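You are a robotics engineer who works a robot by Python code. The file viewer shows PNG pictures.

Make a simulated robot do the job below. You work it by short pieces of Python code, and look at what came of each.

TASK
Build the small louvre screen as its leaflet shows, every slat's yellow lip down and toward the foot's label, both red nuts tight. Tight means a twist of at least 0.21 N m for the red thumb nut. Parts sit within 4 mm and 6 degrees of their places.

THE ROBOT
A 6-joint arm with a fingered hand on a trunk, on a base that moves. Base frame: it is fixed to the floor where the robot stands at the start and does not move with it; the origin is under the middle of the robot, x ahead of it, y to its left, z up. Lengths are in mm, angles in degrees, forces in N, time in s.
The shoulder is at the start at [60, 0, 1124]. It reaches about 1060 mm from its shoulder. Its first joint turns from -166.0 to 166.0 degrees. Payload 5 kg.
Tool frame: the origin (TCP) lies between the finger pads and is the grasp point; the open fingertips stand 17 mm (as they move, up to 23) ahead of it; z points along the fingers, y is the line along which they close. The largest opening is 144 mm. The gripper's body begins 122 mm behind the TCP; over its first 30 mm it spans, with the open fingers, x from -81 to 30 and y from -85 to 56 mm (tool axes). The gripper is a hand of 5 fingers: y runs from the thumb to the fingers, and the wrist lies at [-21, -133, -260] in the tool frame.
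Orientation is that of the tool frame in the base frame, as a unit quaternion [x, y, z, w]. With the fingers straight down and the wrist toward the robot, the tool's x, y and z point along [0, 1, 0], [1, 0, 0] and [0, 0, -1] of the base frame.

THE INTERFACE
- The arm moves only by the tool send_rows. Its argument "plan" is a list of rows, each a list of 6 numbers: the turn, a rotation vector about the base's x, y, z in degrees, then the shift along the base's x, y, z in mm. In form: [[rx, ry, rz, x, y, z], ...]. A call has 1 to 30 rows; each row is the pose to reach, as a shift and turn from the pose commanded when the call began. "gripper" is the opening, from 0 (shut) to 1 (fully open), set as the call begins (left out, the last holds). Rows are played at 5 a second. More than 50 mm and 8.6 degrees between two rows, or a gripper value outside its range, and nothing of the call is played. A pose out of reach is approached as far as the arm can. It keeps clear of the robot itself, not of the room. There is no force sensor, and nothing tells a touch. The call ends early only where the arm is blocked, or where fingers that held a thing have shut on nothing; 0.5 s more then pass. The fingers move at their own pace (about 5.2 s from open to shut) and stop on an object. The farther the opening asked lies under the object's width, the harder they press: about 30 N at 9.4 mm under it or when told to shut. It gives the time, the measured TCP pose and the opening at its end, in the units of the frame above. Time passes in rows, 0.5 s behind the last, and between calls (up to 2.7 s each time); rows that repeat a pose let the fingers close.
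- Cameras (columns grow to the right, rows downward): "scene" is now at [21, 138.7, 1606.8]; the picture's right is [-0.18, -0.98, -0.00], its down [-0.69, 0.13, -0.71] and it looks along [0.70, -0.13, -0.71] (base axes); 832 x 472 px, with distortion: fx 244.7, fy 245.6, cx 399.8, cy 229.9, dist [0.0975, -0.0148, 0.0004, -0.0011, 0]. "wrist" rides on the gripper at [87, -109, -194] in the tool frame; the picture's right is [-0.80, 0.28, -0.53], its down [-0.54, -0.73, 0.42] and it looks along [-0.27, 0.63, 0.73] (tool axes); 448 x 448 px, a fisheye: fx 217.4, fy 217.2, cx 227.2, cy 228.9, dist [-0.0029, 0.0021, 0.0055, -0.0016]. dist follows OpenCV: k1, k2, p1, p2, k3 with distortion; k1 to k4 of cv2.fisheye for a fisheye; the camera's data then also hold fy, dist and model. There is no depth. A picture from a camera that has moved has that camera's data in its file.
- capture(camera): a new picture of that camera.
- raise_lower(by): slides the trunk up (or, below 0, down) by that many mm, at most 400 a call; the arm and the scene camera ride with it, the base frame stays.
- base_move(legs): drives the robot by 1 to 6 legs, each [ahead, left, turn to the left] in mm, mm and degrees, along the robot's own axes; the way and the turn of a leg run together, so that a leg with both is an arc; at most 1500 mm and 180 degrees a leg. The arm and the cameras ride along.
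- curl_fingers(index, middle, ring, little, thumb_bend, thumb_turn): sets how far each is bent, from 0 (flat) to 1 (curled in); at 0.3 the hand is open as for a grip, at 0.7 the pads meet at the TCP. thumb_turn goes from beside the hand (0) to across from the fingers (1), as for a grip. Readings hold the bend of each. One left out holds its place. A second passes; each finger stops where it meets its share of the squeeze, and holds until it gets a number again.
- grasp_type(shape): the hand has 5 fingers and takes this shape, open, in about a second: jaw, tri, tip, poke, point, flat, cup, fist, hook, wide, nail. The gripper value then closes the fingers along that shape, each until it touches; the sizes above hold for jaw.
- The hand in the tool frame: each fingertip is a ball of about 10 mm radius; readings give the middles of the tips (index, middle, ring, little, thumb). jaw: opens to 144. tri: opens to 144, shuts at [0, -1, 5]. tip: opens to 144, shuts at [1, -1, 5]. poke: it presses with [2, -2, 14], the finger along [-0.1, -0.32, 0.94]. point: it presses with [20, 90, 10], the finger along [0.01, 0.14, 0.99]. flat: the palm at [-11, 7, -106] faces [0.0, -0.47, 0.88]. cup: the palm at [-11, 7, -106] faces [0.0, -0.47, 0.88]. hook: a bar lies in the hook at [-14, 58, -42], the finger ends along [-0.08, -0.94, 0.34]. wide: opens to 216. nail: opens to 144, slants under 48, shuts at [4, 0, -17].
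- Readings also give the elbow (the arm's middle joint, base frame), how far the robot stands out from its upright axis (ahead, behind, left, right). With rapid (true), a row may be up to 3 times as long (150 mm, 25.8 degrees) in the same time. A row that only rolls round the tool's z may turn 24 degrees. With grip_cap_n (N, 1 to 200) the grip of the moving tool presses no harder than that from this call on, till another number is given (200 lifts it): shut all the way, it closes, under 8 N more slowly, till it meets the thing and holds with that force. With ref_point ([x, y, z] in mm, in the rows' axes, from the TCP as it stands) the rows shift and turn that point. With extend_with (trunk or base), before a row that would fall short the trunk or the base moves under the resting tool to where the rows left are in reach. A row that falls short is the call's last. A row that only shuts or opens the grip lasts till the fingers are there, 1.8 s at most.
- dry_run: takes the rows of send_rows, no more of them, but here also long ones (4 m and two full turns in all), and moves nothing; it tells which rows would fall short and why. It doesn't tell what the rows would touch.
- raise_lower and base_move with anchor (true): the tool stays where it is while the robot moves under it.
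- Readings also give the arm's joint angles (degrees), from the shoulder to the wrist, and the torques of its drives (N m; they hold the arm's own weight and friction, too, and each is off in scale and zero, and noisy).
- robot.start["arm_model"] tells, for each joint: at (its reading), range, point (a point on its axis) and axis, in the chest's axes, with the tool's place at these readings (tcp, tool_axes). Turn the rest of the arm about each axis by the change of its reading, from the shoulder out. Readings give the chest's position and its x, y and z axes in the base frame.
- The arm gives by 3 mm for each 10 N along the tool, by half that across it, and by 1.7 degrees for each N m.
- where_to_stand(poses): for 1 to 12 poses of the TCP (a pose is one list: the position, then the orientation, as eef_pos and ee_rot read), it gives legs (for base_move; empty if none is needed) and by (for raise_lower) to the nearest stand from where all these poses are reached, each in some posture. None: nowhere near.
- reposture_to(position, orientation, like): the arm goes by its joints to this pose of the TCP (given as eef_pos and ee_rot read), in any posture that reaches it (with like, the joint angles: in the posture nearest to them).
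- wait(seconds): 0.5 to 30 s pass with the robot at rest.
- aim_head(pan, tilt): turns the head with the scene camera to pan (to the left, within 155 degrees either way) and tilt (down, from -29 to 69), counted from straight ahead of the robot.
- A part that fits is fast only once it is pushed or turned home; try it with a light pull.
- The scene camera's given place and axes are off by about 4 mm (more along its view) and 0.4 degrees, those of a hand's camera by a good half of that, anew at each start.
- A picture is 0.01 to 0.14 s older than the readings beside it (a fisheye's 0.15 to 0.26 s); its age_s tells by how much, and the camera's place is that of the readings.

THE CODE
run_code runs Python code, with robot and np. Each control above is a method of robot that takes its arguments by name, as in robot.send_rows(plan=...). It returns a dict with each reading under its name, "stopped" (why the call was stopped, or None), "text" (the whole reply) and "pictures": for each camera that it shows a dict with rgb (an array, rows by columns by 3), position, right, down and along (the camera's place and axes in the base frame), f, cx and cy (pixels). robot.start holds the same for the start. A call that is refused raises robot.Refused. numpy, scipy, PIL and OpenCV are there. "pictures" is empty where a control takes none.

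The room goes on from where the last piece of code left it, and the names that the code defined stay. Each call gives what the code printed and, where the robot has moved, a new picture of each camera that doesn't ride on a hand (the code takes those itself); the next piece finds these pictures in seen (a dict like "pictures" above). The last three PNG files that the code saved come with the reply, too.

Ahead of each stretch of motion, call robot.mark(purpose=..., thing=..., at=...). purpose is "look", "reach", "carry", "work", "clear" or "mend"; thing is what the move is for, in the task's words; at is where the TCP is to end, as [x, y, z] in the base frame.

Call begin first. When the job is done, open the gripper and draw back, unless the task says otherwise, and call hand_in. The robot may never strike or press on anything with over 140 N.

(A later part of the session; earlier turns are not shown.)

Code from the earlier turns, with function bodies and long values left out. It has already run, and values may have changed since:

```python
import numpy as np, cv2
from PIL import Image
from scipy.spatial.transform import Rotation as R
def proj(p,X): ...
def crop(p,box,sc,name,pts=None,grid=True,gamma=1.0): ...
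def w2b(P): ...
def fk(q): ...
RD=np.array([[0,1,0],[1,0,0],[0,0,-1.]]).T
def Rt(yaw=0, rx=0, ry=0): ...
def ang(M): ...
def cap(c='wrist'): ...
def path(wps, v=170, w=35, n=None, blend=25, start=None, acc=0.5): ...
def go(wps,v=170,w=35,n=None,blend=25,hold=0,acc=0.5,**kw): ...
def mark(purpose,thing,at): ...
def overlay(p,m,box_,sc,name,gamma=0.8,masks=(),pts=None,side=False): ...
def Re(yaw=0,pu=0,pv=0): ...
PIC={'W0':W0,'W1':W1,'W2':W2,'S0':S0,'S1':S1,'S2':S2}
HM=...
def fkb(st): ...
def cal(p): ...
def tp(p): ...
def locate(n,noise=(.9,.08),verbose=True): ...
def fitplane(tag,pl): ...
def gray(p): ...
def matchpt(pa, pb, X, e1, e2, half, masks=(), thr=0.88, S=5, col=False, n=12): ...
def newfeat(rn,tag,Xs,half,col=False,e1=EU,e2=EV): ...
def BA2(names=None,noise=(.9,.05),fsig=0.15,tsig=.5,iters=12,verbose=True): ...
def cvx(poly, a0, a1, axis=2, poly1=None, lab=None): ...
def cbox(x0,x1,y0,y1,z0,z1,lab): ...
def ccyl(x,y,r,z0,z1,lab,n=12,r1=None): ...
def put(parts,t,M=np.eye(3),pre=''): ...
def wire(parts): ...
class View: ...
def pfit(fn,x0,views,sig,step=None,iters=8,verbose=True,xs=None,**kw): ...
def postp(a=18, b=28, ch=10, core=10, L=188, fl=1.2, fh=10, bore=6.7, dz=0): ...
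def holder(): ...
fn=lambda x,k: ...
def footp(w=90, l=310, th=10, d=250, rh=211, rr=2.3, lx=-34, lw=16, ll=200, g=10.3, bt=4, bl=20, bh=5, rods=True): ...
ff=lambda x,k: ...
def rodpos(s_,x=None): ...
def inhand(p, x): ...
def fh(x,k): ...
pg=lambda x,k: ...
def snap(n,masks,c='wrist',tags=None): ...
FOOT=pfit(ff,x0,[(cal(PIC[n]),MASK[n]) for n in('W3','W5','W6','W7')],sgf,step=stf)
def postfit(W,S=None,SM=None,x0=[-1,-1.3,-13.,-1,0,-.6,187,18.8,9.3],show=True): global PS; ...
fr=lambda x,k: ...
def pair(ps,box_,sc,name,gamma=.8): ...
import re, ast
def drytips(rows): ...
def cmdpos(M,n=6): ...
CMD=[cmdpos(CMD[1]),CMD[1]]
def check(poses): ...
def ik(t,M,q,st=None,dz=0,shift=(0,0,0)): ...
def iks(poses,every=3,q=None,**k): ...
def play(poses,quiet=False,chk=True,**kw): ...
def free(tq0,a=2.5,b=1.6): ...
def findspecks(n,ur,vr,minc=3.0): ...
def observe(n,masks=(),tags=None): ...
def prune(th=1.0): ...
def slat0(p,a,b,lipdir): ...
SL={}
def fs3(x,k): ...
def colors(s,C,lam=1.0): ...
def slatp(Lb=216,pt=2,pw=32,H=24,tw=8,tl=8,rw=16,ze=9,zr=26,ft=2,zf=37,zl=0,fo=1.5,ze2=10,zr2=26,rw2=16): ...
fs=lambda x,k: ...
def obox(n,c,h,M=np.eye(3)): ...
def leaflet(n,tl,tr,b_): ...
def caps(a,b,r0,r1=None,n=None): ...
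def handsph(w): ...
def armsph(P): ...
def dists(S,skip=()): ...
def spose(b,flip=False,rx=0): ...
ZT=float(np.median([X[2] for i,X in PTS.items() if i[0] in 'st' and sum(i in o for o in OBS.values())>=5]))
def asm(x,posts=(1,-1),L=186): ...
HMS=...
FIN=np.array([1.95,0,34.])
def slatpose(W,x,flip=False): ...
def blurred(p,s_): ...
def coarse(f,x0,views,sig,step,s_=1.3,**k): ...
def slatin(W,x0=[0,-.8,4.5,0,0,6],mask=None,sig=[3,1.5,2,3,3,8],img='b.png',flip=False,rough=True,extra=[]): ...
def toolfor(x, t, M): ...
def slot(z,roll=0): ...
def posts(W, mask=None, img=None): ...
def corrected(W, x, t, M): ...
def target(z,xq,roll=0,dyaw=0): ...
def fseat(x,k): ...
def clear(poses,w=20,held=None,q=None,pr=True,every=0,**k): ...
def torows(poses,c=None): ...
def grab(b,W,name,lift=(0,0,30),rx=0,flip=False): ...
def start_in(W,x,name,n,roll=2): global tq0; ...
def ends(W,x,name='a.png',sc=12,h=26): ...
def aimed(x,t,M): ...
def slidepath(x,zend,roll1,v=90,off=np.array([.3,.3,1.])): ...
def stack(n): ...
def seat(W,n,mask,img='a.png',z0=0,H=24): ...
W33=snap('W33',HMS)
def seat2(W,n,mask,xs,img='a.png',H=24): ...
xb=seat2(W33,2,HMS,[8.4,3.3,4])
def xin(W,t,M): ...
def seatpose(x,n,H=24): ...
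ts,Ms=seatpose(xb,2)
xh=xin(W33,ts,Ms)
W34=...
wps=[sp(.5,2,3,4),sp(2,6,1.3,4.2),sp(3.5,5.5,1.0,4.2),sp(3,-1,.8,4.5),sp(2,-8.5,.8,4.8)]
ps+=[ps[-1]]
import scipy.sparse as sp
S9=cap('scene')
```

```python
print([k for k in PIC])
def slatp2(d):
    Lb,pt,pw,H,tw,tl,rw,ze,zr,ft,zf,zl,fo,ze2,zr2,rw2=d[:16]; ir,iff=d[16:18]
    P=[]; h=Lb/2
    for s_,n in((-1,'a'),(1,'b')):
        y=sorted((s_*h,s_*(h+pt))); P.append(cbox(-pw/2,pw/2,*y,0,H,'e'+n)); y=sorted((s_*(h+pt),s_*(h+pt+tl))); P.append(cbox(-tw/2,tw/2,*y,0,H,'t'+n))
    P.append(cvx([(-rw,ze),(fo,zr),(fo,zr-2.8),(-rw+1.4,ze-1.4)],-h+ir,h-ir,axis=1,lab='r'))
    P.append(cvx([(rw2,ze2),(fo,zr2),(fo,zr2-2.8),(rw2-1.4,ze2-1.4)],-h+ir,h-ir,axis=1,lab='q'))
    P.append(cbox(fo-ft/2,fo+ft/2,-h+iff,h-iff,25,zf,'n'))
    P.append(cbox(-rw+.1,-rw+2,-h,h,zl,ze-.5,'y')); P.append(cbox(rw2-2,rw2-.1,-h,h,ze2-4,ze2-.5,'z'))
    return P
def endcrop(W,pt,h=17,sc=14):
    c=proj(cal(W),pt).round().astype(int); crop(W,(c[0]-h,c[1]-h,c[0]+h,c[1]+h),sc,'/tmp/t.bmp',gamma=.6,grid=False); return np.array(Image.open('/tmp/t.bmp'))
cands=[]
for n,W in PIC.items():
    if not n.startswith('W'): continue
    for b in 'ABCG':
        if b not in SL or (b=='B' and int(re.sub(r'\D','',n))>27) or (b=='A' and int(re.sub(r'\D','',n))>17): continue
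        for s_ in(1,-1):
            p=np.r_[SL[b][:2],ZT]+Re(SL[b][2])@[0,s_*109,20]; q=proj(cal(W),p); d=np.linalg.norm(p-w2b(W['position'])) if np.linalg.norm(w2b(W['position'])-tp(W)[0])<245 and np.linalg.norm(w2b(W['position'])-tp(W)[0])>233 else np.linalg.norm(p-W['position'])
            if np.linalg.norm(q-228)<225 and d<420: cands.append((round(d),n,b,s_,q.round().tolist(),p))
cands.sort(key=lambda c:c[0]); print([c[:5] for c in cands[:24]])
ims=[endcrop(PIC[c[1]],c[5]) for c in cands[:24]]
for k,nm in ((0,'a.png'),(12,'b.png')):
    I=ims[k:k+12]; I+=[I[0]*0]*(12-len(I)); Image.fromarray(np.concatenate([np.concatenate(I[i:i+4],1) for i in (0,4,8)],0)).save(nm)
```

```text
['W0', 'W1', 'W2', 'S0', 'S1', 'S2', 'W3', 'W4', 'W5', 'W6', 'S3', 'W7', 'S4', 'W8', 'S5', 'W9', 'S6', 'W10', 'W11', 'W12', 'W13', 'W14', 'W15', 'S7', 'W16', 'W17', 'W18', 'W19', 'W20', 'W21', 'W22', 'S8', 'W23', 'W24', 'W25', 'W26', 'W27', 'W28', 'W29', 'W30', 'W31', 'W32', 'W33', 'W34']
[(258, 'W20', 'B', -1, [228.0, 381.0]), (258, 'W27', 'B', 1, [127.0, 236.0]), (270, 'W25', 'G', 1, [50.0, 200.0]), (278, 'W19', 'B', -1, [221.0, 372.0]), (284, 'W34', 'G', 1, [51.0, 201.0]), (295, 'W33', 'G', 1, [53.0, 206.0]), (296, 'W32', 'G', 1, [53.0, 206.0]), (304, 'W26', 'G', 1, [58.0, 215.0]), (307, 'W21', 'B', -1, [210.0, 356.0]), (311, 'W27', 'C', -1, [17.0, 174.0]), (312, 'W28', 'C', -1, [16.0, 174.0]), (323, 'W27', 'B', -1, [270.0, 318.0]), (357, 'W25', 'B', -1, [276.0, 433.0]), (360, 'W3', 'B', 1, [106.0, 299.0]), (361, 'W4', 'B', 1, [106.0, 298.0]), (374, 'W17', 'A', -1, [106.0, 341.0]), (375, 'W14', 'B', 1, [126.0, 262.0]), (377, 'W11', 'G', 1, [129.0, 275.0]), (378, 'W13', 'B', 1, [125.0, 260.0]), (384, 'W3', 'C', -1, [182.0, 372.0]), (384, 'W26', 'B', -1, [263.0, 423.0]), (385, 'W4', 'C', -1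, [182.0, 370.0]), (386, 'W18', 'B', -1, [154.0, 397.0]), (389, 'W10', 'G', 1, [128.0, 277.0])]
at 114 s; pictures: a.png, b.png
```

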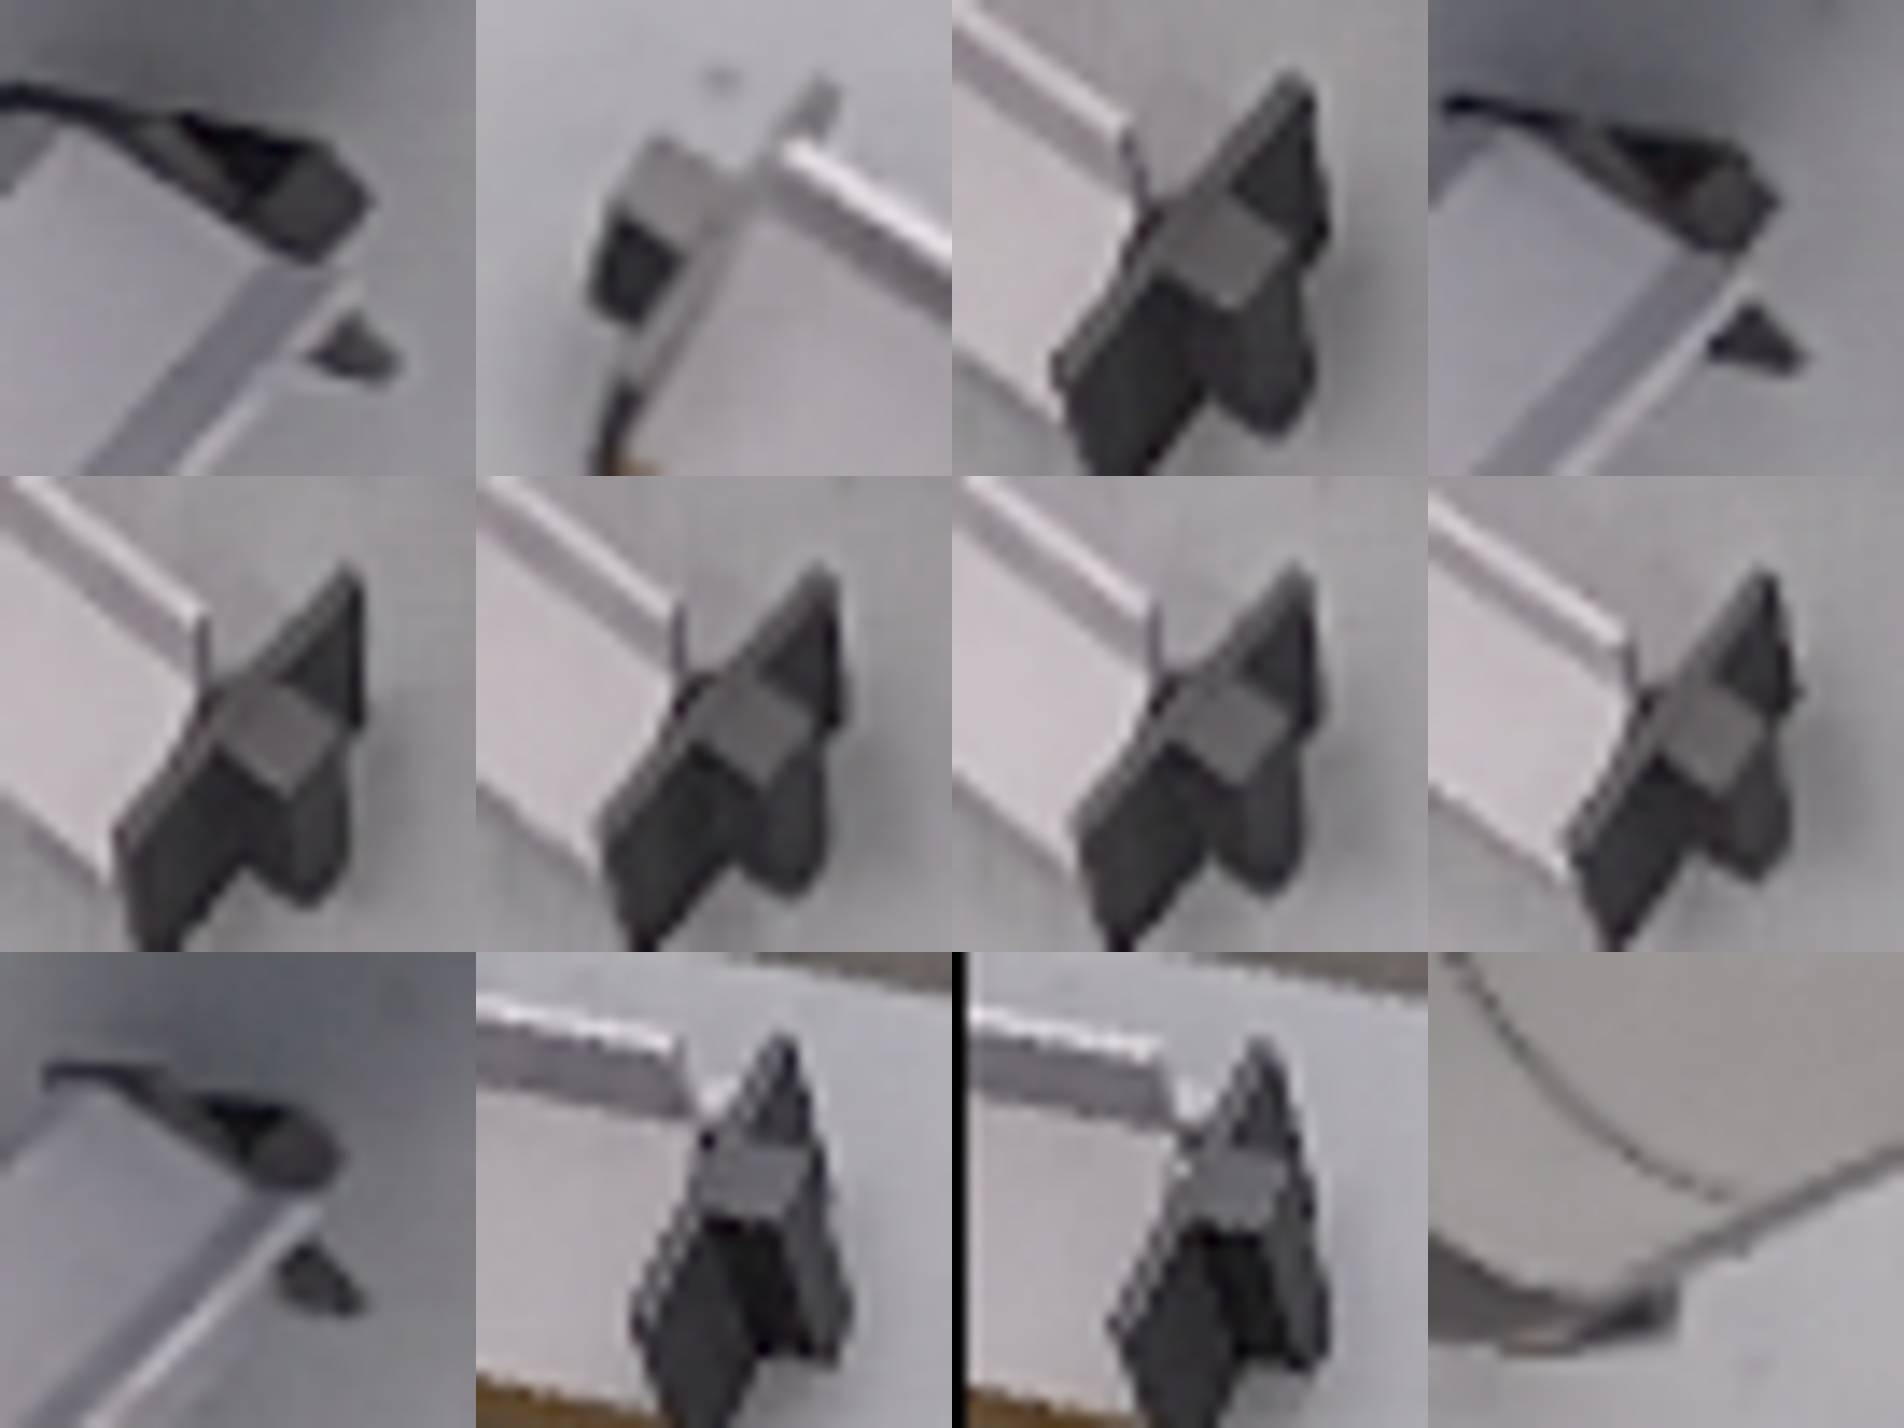

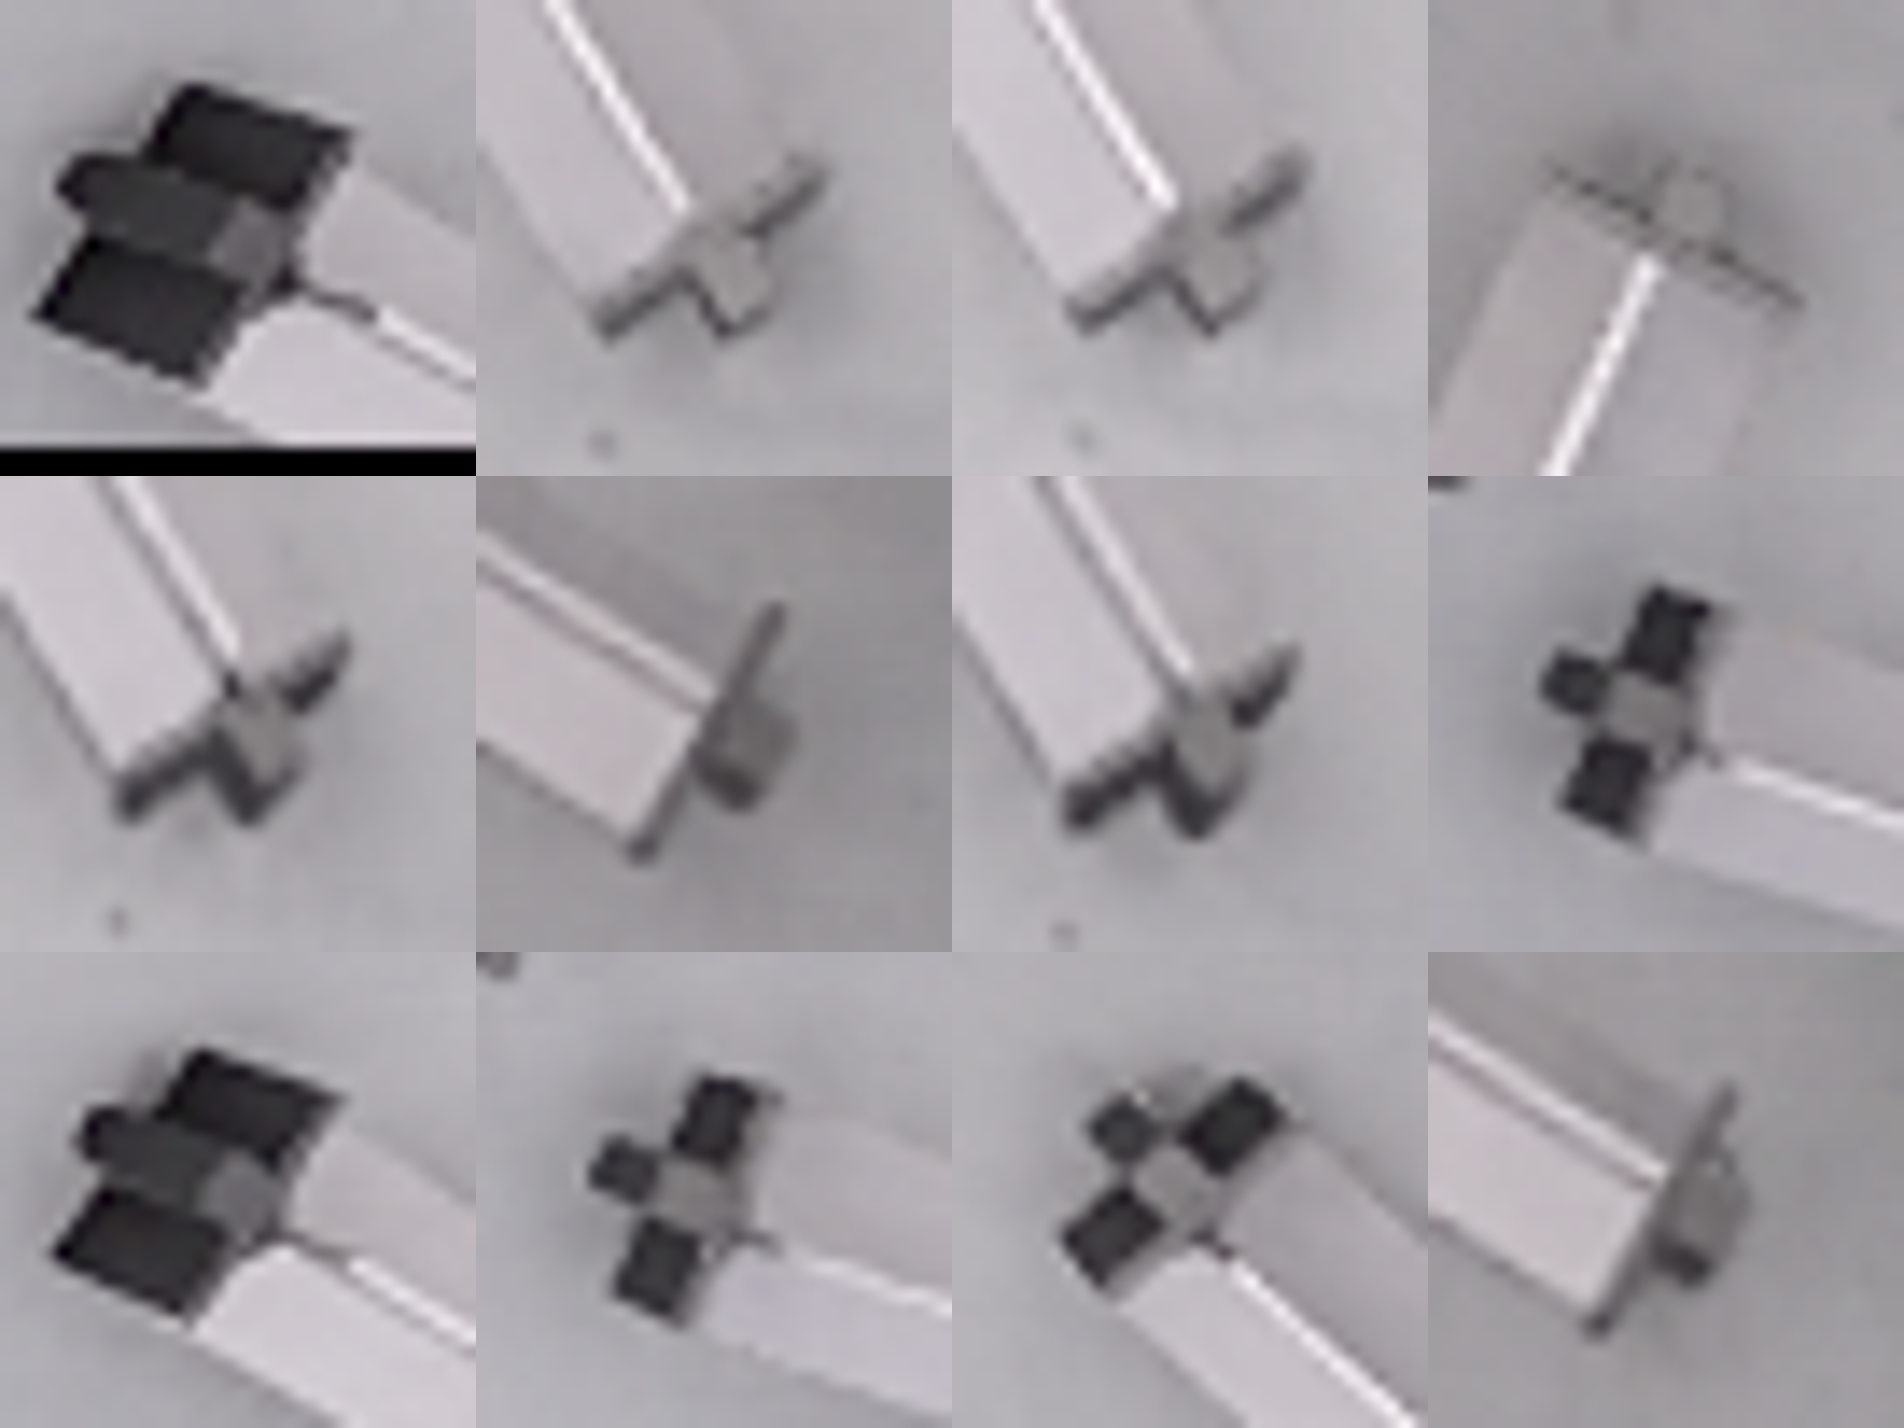

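```python
def endp(d,s_):
    pt,pw,H,tw,tl,rw,ze,zr,ft,zf,fo,ze2,rw2,ir,iff=d; h=107.5; P=[]; Y=lambda a,b: sorted((s_*a,s_*b))
    P.append(cbox(-pw/2,pw/2,*Y(h,h+pt),0,H,'Ee')); P.append(cbox(-tw/2,tw/2,*Y(h+pt,h+pt+tl),0,H,'Et'))
    for pre,y0,y1,y2 in(('E',85,h-ir,h-iff),('X',-60,85,85)):
        P.append(cvx([(-rw,ze),(fo,zr),(fo,zr-2.8),(-rw+1.4,ze-1.4)],*Y(y0,y1),axis=1,lab=pre+'r'))
        P.append(cvx([(rw2,ze2),(fo,zr),(fo,zr-2.8),(rw2-1.4,ze2-1.4)],*Y(y0,y1),axis=1,lab=pre+'q'))
        P.append(cbox(fo-ft/2,fo+ft/2,*Y(y0,y2),26,zf,pre+'n'))
        P.append(cbox(-rw+.1,-rw+2,*Y(y0,min(y1,h)),0,ze-.5,pre+'y'))
    return P
VW=[('W25','G',1),('W34','G',1),('W33','G',1),('W11','G',1),('W10','G',1),('W27','C',-1),('W28','C',-1),('W3','C',-1),('W3','B',1),('W14','B',1),('W27','B',1),('W20','B',-1),('W25','B',-1),('W17','A',-1)]
d0=np.array([2,31.8,24,7.4,8.4,15.9,10.1,28.5,1.7,37.8,1.95,13.7,16.1,0,0]); nd=len(d0)
def fe(x,k):
    n,b,s_=VW[k]; e=x[nd+2*k:nd+2*k+2]; return put(endp(x[:nd],s_),np.r_[SL[b][:2]+e,ZT],Re(SL[b][2]))
import time; t0=time.time()
vws=[(cal(PIC[n]),[]) for n,_,_ in VW]; x0=np.r_[d0,np.zeros(2*len(VW))]
x1=pfit(fe,x0,vws,np.r_[np.zeros(nd),np.full(2*len(VW),2.)],only=['E'],iters=8)
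x2=pfit(fe,x0,vws,np.r_[np.full(nd,1.),np.full(2*len(VW),2.)],only=['E'],xs=x1,iters=10,step=np.full(len(x0),.2))
print(dict(zip('pt,pw,H,tw,tl,rw,ze,zr,ft,zf,fo,ze2,rw2,ir,iff'.split(','),x2[:nd].round(2).tolist())),time.time()-t0)
```

```text
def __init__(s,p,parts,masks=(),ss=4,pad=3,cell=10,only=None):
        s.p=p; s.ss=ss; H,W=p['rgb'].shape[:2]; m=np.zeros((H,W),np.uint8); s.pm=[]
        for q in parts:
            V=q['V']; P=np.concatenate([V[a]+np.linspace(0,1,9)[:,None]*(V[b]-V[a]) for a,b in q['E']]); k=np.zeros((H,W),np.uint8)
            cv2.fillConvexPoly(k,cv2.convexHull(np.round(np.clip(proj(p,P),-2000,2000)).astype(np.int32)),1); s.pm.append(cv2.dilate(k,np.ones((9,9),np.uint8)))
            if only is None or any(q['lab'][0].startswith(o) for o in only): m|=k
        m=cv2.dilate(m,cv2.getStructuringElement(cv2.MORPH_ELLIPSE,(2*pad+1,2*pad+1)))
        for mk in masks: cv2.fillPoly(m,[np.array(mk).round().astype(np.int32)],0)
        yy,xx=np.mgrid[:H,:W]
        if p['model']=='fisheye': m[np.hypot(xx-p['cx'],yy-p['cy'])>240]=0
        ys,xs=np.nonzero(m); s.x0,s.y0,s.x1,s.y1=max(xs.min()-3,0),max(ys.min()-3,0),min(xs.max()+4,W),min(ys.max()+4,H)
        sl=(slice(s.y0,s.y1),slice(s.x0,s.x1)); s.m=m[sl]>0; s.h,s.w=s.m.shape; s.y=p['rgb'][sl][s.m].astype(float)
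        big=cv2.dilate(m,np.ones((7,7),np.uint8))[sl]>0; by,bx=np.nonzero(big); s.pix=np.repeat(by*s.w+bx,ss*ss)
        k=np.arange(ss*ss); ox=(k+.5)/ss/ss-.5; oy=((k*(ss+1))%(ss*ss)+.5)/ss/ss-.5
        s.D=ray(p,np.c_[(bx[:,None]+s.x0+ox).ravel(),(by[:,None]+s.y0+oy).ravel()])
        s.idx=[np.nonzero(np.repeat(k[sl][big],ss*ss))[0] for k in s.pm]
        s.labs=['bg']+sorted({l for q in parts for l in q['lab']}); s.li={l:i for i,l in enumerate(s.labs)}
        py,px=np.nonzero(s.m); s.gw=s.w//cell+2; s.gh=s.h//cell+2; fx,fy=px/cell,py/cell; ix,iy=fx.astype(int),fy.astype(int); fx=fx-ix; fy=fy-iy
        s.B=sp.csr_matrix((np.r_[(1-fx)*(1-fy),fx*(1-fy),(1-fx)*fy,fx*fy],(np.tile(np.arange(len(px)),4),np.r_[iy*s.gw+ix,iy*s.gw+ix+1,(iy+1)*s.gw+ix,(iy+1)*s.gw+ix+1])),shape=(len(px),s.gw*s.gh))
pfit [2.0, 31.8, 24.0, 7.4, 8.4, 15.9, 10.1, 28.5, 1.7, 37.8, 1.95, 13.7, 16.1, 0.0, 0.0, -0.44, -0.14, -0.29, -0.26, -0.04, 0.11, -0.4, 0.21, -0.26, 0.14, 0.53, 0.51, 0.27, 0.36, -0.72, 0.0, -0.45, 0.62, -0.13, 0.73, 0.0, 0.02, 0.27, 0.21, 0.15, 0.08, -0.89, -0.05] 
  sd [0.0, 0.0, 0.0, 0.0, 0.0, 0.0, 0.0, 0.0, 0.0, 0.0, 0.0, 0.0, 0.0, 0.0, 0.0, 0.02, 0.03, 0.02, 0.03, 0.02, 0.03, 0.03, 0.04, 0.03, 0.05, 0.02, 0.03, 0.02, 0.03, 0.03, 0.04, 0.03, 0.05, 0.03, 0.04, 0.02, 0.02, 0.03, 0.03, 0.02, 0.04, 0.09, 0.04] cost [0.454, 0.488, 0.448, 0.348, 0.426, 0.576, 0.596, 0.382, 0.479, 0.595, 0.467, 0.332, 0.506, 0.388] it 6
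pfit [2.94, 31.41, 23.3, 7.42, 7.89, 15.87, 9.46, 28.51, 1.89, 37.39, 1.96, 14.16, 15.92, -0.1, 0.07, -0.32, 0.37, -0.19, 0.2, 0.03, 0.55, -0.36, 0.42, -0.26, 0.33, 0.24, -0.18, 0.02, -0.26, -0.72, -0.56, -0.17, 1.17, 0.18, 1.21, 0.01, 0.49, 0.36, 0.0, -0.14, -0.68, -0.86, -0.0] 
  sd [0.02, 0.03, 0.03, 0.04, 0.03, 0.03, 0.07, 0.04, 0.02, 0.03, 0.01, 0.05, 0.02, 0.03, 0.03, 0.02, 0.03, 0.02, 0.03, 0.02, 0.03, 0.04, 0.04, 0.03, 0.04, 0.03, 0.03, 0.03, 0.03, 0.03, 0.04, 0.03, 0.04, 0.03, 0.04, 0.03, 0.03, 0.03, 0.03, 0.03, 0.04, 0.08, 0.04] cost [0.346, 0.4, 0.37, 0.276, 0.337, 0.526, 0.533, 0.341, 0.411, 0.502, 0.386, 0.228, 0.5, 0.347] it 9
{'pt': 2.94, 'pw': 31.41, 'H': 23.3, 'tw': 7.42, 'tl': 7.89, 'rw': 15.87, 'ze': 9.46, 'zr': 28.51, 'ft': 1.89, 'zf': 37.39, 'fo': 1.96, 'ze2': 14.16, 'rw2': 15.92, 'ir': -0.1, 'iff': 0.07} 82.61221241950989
at 114 s; pictures: none, as the robot has not moved
```

```python
SD=np.array([214.1,2.94,31.5,23.6,7.4,7.9,15.9,9.6,28.5,1.9,37.5,0,1.96,14.1,28.5,15.9])
xc=seat2(W34,2,HMS,[8.5,3.6,3.5],None)
t0_=tp(W34)[0]
wps=[(np.array([1027.0,303.6,897.]),Rt(-2.6,-.8,-2)),(np.array([1026.8,302.4,897.]),Rt(-2.5,-1,2.8)),(np.array([1026.2,303.2,908.]),Rt(-2.4,-2,.5)),(np.array([1025.2,304.0,928.]),Rt(-2.4,-4,-1.2))]
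ps=path(wps,v=40,w=10,blend=2,acc=.3); ps+=[ps[-1]]; clear(ps,w=2)
if min(v[0] for v in clear.best.values())>=12:
    mark('mend','second slat',ps[-1][0]); play(ps)
    W35=snap('W35',HMS); print(tp(W35)[0]-CMD[0]); xh=slatin(W35,[-1,-1,1.8,2,1.5,7],extra=asm(FOOT[:4])+stack(1))
```

```text
pfit [0.11, 0.34, -0.09, -0.71, 1.12, 9.06, 3.31, 4.51, 0.42, 1.28, 1.02, -0.02] 
  sd [0.01, 0.01, 0.01, 0.04, 0.03, 0.07, 0.04, 0.08, 0.04, 0.04, 0.1, 0.02] cost [0.574] it 9
10 rows;  clear {('hand', 'louvre'): (31, 5), ('hand', 'postR'): (30, 3), ('arm', 'louvre'): (26, 0)} 
  qmin [-21.4  18.7 113.8 -76.3  13.7  77. ] qmax [-18.2  24.2 117.5 -71.1  21.8  83.2] qend [-20.8  18.7 117.5 -76.3  19.6  83.2] maxstep [1.2 1.  1.1 1.3 2.8 2.1]
t 116.5 pos [1024.4  303.7  927.2] ang [-2.56, -3.77, -1.06] cmd [1025.2  304.   928. ] [-2.4, -4.0, -1.2] w 0.1 stop None
  q [-20.9, 18.3, 0.0, 117.8, -75.8, 19.8, 82.8] tq [1.52, -27.13, -0.28, -17.78, -0.95, -0.39, -0.3] chest z 1122.8
  tips [[10.5, 7.3, 3.9], [-11.7, 9.4, 4.5], [-36.2, -6.0, -92.7], [-52.8, -7.3, -99.9], [-2.4, -10.5, 4.1]] [0.71, 0.7, 1.0, 1.0, 0.7, 1.0]
{'o': 18, 'oo': 4, 'f': 2, 'h': 1, 'c': 1, 's': 10, 'k': 1}
W35 37 dx [-0.77, -0.79, 1.86, -0.04, -0.0, 0.16] med 0.069
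[-0.  -0.1 -1.8]
pfit [-1.94, -1.1, 2.58, 1.84, 4.82, 6.22] 
  sd [0.02, 0.04, 0.06, 0.02, 0.03, 0.07] cost [0.361] it 5
  slat in bench [1020.81, 304.08, 889.77] [-0.52, 3.61, 2.39]
at 117 s; pictures: scene, b.png
```

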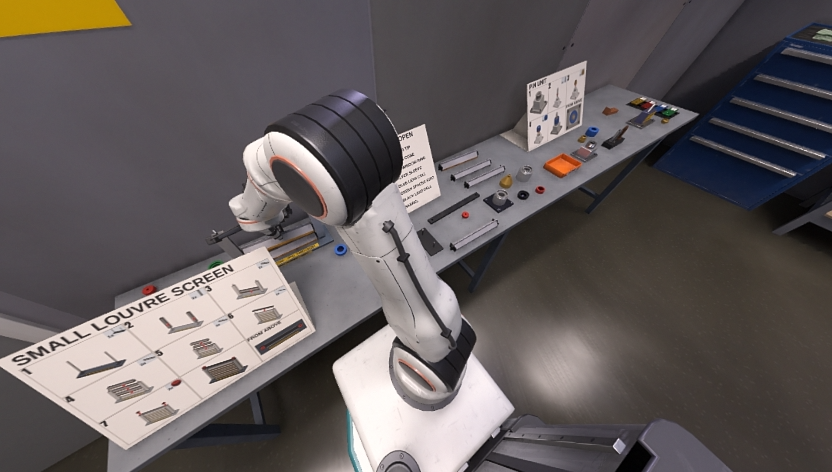

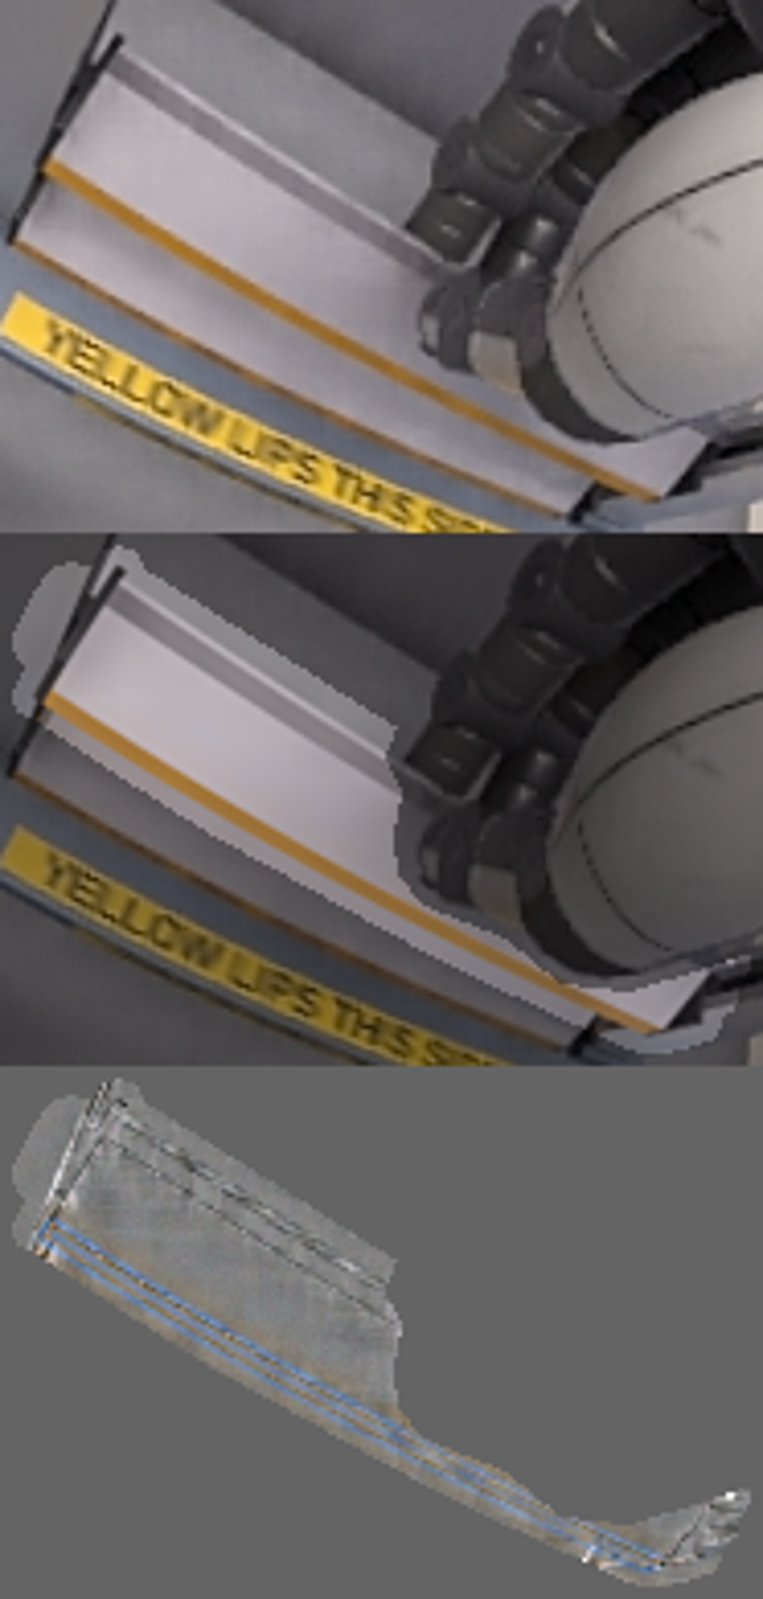

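```python
a=aimed(xh,np.array([1020.7,303.6,891.]),Re(FOOT[3],-.3,2.0)); print(a[0],ang(a[1]))
go([a],v=20,w=8,hold=1,acc=.3)
W36=snap('W36',HMS); print(tp(W36)[0]-CMD[0]); xh2=slatin(W36,xh,extra=asm(FOOT[:4])+stack(1))
```

```text
[1024.9  306.7  927. ] [-2.4 -4.4 -5. ]
t 117.6 pos [1024.7  305.8  927.5] ang [-2.48, -4.62, -4.95] cmd [1024.9  306.7  927. ] [-2.41, -4.39, -4.98] w 0.2 stop None
  q [-23.2, 19.1, 0.0, 116.9, -79.1, 25.1, 82.6] tq [0.19, -25.97, 0.59, -18.04, -1.28, -0.65, -0.13] chest z 1122.8
  tips [[11.6, 7.1, 3.8], [-11.7, 9.4, 4.5], [-36.2, -6.0, -92.7], [-52.8, -7.3, -99.9], [-2.9, -9.9, 3.8]] [0.71, 0.7, 1.0, 1.0, 0.7, 1.0]
{'o': 20, 'oo': 7, 'f': 2, 'h': 1, 'c': 1, 's': 10, 'k': 1}
W36 42 dx [0.48, -0.95, 0.22, 0.01, -0.15, 0.18] med 0.062
[-0.1 -1.4  0. ]
pfit [-2.17, -0.98, 2.58, 1.82, 7.02, 6.13] 
  sd [0.02, 0.04, 0.06, 0.02, 0.03, 0.07] cost [0.325] it 6
  slat in bench [1021.0, 304.23, 890.72] [-0.56, 2.06, 1.71]
at 118 s; pictures: scene, b.png
```

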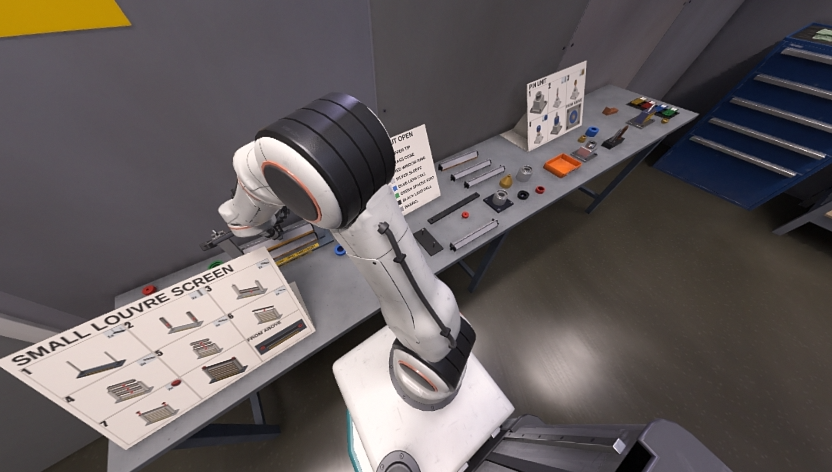

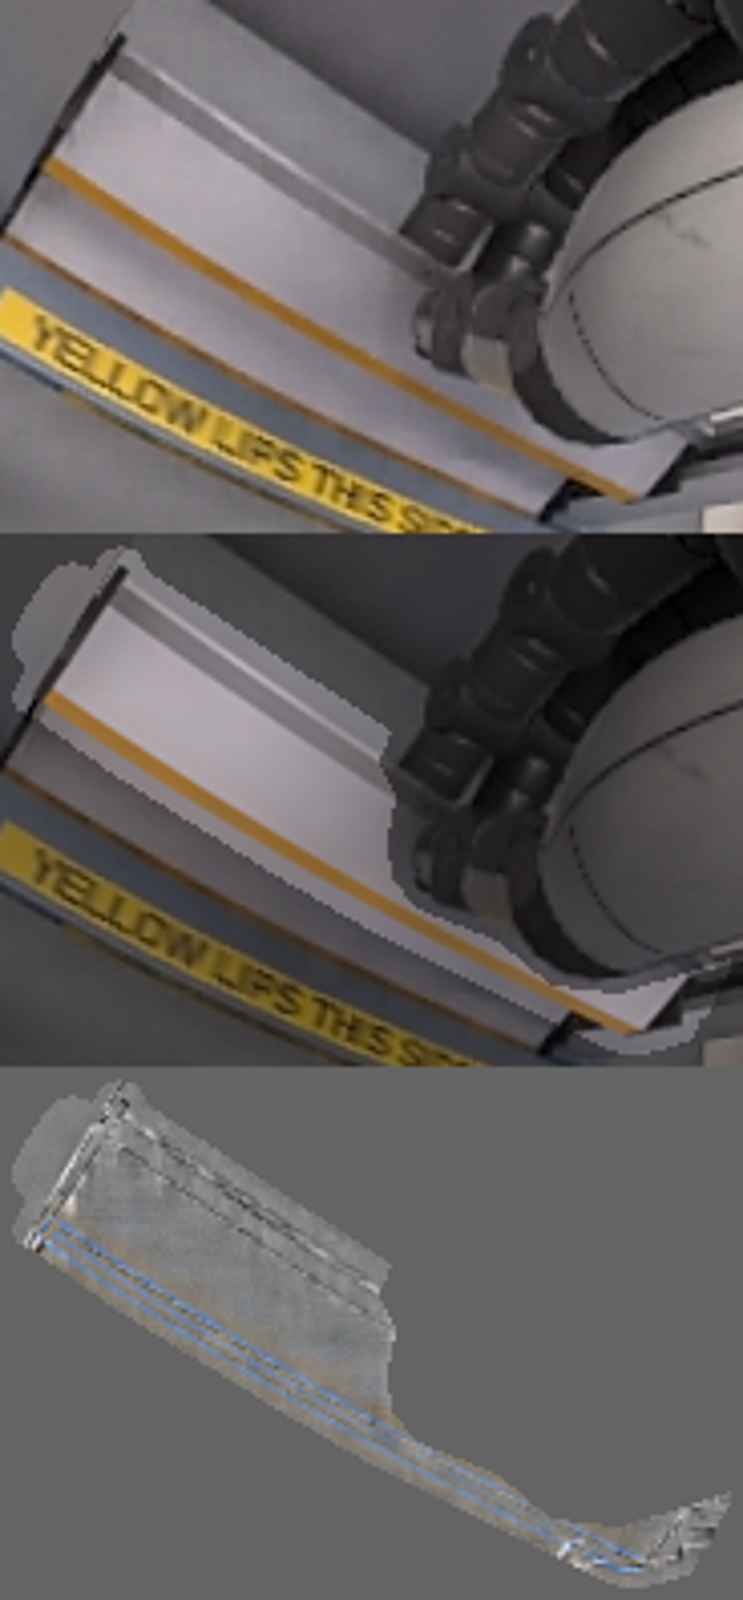

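```python
mark('clear','second slat',CMD[0])
play([(CMD[0].copy(),CMD[1])]*3,gripper=16/144)
W37=snap('W37',HM)
for z in ([0,0,0],[8,3.5,0],[8,-3.5,0]): xc=seat2(W37,2,HM,z,'a.png' if z[0]==0 else None)
```

```text
t 119.5 pos [1024.3  307.1  927.5] ang [-2.48, -4.62, -4.95] cmd [1024.9  306.7  927. ] [-2.41, -4.39, -4.98] w 15.6 stop None
  q [-23.3, 19.2, 0.0, 116.8, -79.1, 25.1, 82.7] tq [1.31, -25.83, -0.1, -16.07, -1.11, -0.17, -0.24] chest z 1122.8
  tips [[11.8, 16.7, 5.7], [-12.4, 17.6, 6.4], [-35.0, -10.3, -78.8], [-52.3, -10.2, -88.1], [0.2, -18.3, 4.4]] [0.66, 0.66, 0.95, 0.96, 0.65, 1.0]
{'o': 17, 'oo': 6, 'f': 1, 'h': 1, 'c': 1, 's': 10, 'k': 1}
W37 37 dx [-1.24, -0.61, 1.29, -0.03, -0.02, 0.01] med 0.057
pfit [0.2, 0.31, -0.03, -0.5, 1.2, 1.1, 0.16, 0.34, 0.84, 1.27, 0.26, 0.15] 
  sd [0.01, 0.02, 0.01, 0.07, 0.04, 0.11, 0.07, 0.1, 0.07, 0.06, 0.14, 0.04] cost [0.559] it 13
pfit [0.2, 0.31, -0.03, -0.36, -0.92, 7.72, 2.49, 9.04, 0.69, 1.26, 0.31, 1.19] 
  sd [0.01, 0.02, 0.01, 0.1, 0.07, 0.24, 0.12, 0.26, 0.07, 0.05, 0.15, 0.07] cost [0.668] it 13
pfit [0.2, 0.3, -0.03, -2.94, 0.79, 7.92, -0.79, -2.03, 0.79, 1.3, 0.34, -0.32] 
  sd [0.01, 0.02, 0.01, 0.07, 0.04, 0.12, 0.07, 0.1, 0.06, 0.05, 0.14, 0.04] cost [0.557] it 13
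at 120 s; pictures: scene, a.png
```

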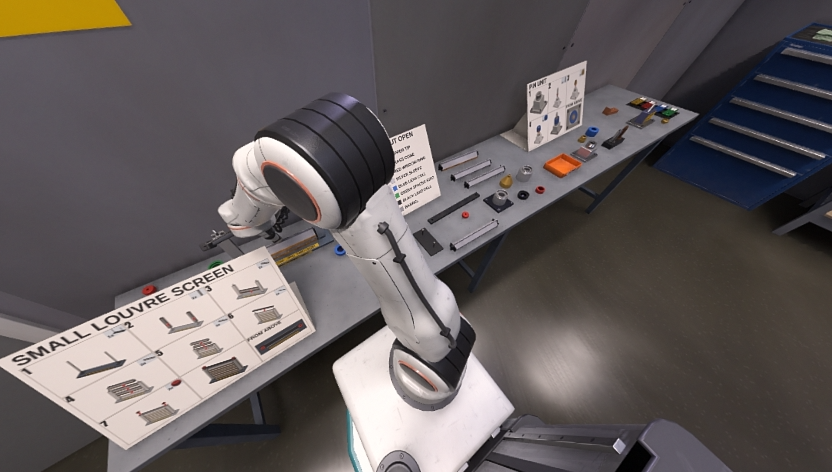

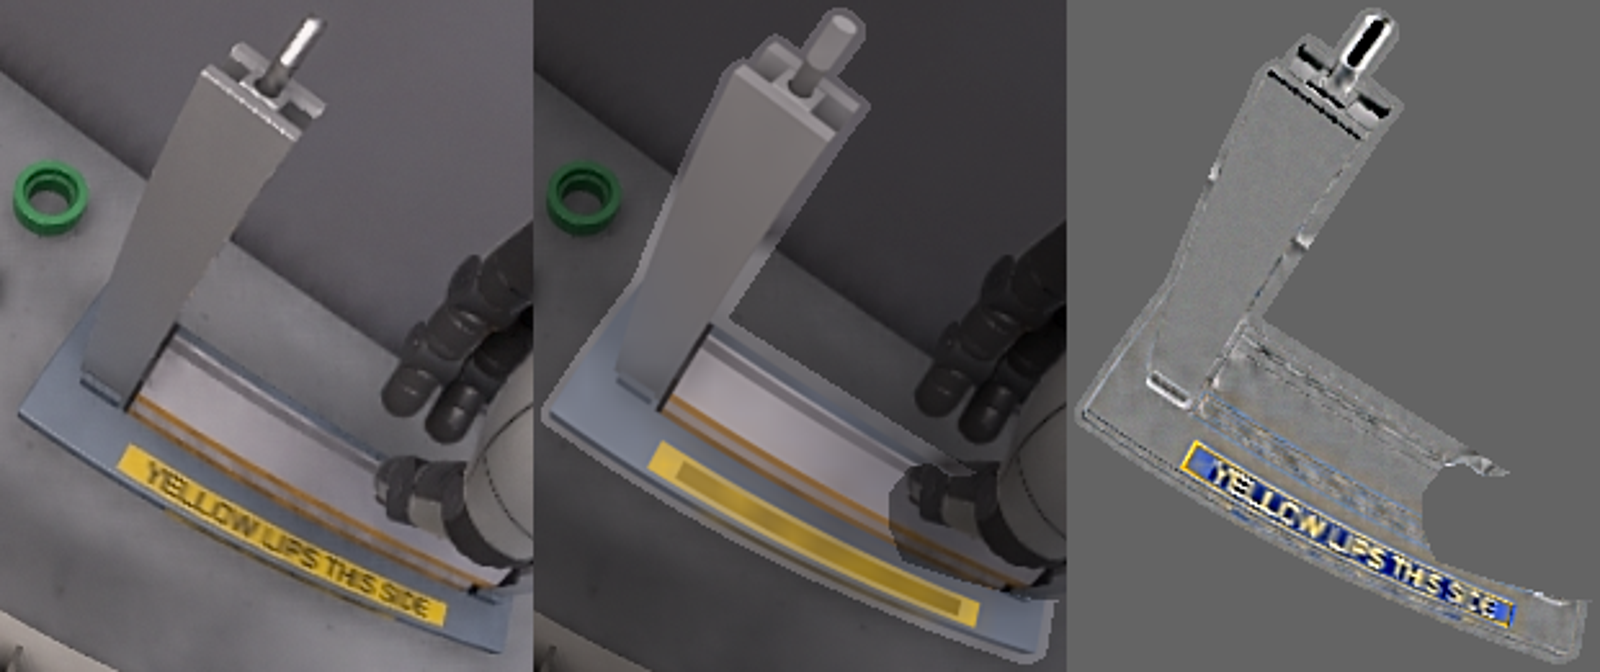

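```python
S10=snap('S10',[],'scene')
overlay(cal(S10),wire(asm(FOOT[:4])+stack(2)),(262,218,336,270),12,'b.png',gamma=.6,side=True)
overlay(cal(W37),wire(asm(FOOT[:4])+put(stack(2),[0,1.4,0])),(205,305,275,350),12,'c.png',gamma=.6,side=True)
print(HM,HMS)
```

```text
{'o': 46, 'oo': 32, 'l': 38, 'f': 1, 'h': 3, 'k': 2}
S10 122 dx [-0.24, -0.11, -0.12, -0.01, 0.02, -0.01] med 0.031
[[(209, 250), (218, 228), (250, 190), (290, 165), (448, 240), (448, 400), (330, 340), (255, 336), (225, 328), (204, 321), (199, 308), (199, 295), (207, 285), (215, 284), (222, 289), (238, 288), (243, 273), (232, 271), (226, 261), (213, 262)]] [[(203, 261), (211, 240), (250, 190), (290, 165), (448, 245), (448, 400), (400, 372), (365, 352), (334, 296), (300, 306), (262, 318), (245, 316), (232, 305), (212, 297), (206, 290), (205, 280), (207, 270)]]
at 120 s; pictures: b.png, c.png
```

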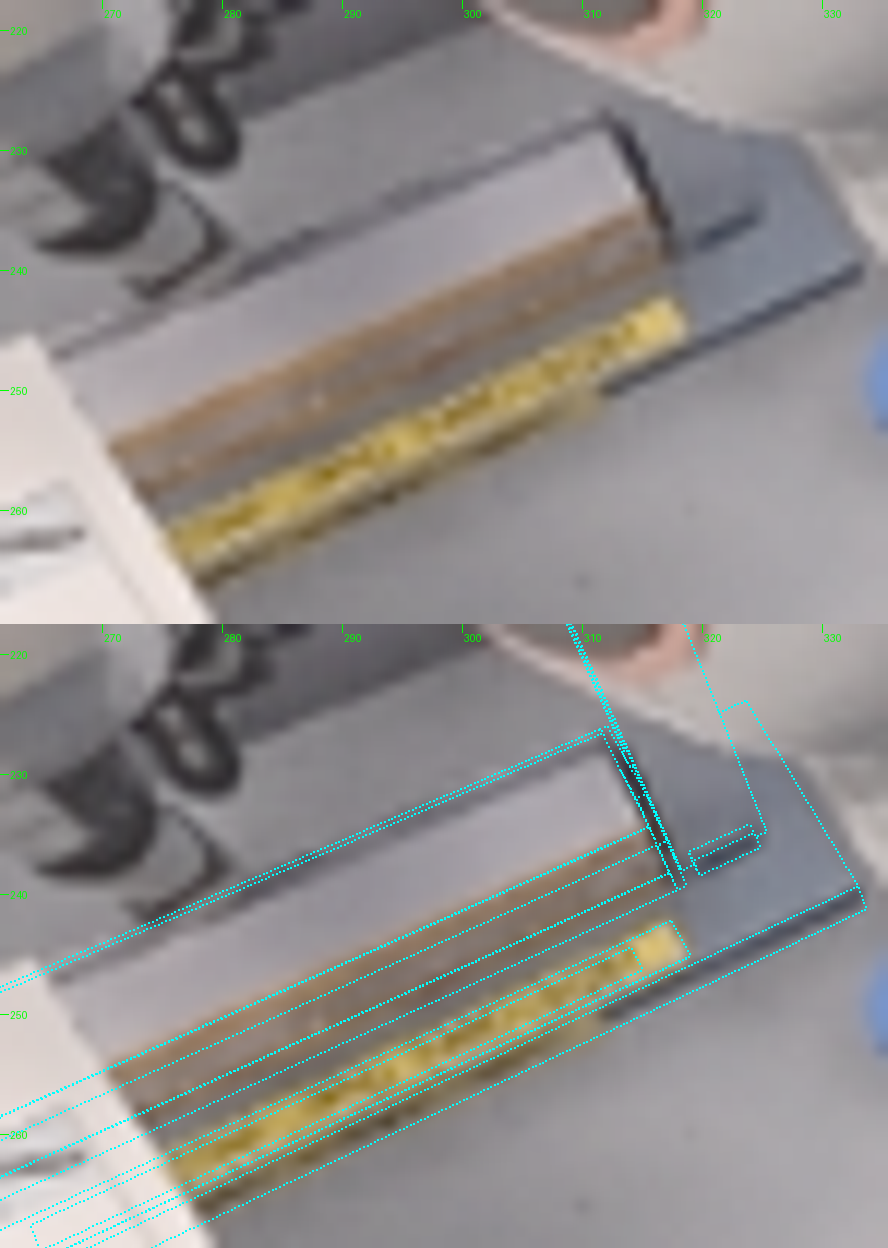

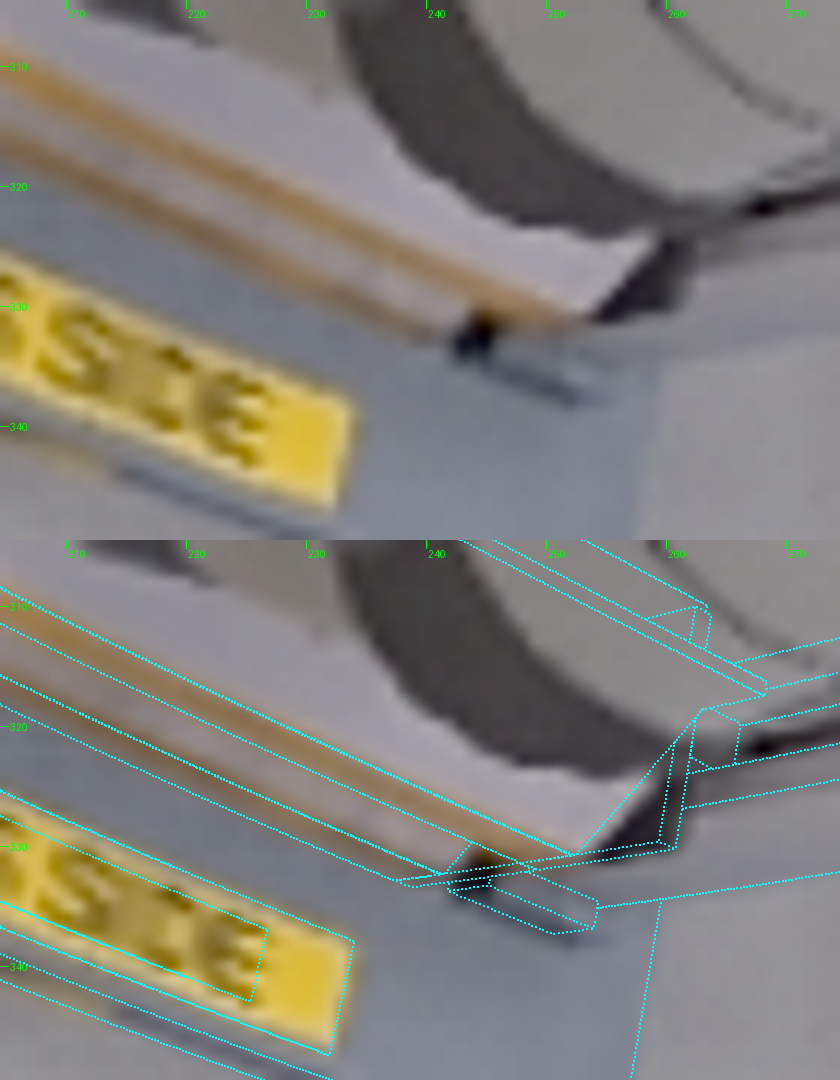

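```python
obox('stack',[FOOT[0],FOOT[1],FOOT[2]+31],[16,110,31])
g,M=spose('C'); yC=SL['C'][2]-360
ps=path([(np.array([972,300,966.]),Rt(-24,0,-2)),(np.array([885,215,988.]),Rt(-62)),(np.array([780,-40,975.]),Rt(-125)),(g+[3,20,58],Rt(yC+5)),(g+[0,0,22],M)],v=190,w=41,blend=30)
ps+=[ps[-1]]
clear(ps,w=30)
assert min(v[0] for v in clear.best.values())>18
mark('reach','third slat',g); play(ps,gripper=28/144)
W38=snap('W38',HM)
print(SL['C']); xb=pfit(fs,SL['C'],[(cal(W38),HM)],[2,2,1],step=[.4,.4,.3]); pfit.V[0].img().save('b.png')
Image.fromarray(W38['rgb']).resize((896,896),Image.BICUBIC).save('a.png')
```

```text
27 rows;  clear {('hand', 'louvre'): (29, 0), ('hand', 'postR'): (24, 5), ('hand', 'stack'): (21, 0), ('arm', 'louvre'): (33, 1), ('hand', 'rodR'): (37, 5)} 
  qmin [-28.6   1.1  95.3 -76.5  26.4  78.2] qmax [ 48.5  36.6 129.  -54.2  91.8 118.3] qend [ 48.5  36.6  95.3 -54.2  91.6 118.3] maxstep [5.9 4.9 5.6 5.1 7.2 4.2]
t 126.0 pos [ 694.5 -319.4  878.7] ang [179.4, -0.07, 0.09] cmd [ 694.  -318.   879.9] [179.33, 0.0, 0.0] w 27.7 stop None
  q [48.2, 36.7, 0.0, 95.4, -54.3, 91.4, 118.9] tq [1.91, -28.7, 0.26, -13.01, -1.6, 0.91, -0.26] chest z 1123.4
  tips [[12.2, 23.5, 6.5], [-11.8, 24.3, 5.6], [-35.0, -10.3, -78.8], [-51.0, -12.0, -88.7], [0.4, -24.7, 4.3]] [0.62, 0.62, 0.95, 0.96, 0.62, 1.0]
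{'t': 1, 'h': 1, 's': 8}
W38 10 dx [-0.62, -1.19, 0.21, 0.01, -0.02, 0.02] med 0.258
[ 696.4 -318.   179.3]
pfit [695.21, -318.73, 179.33] 
  sd [0.02, 0.02, 0.02] cost [0.362] it 4
at 126 s; pictures: scene, b.png, a.png
```

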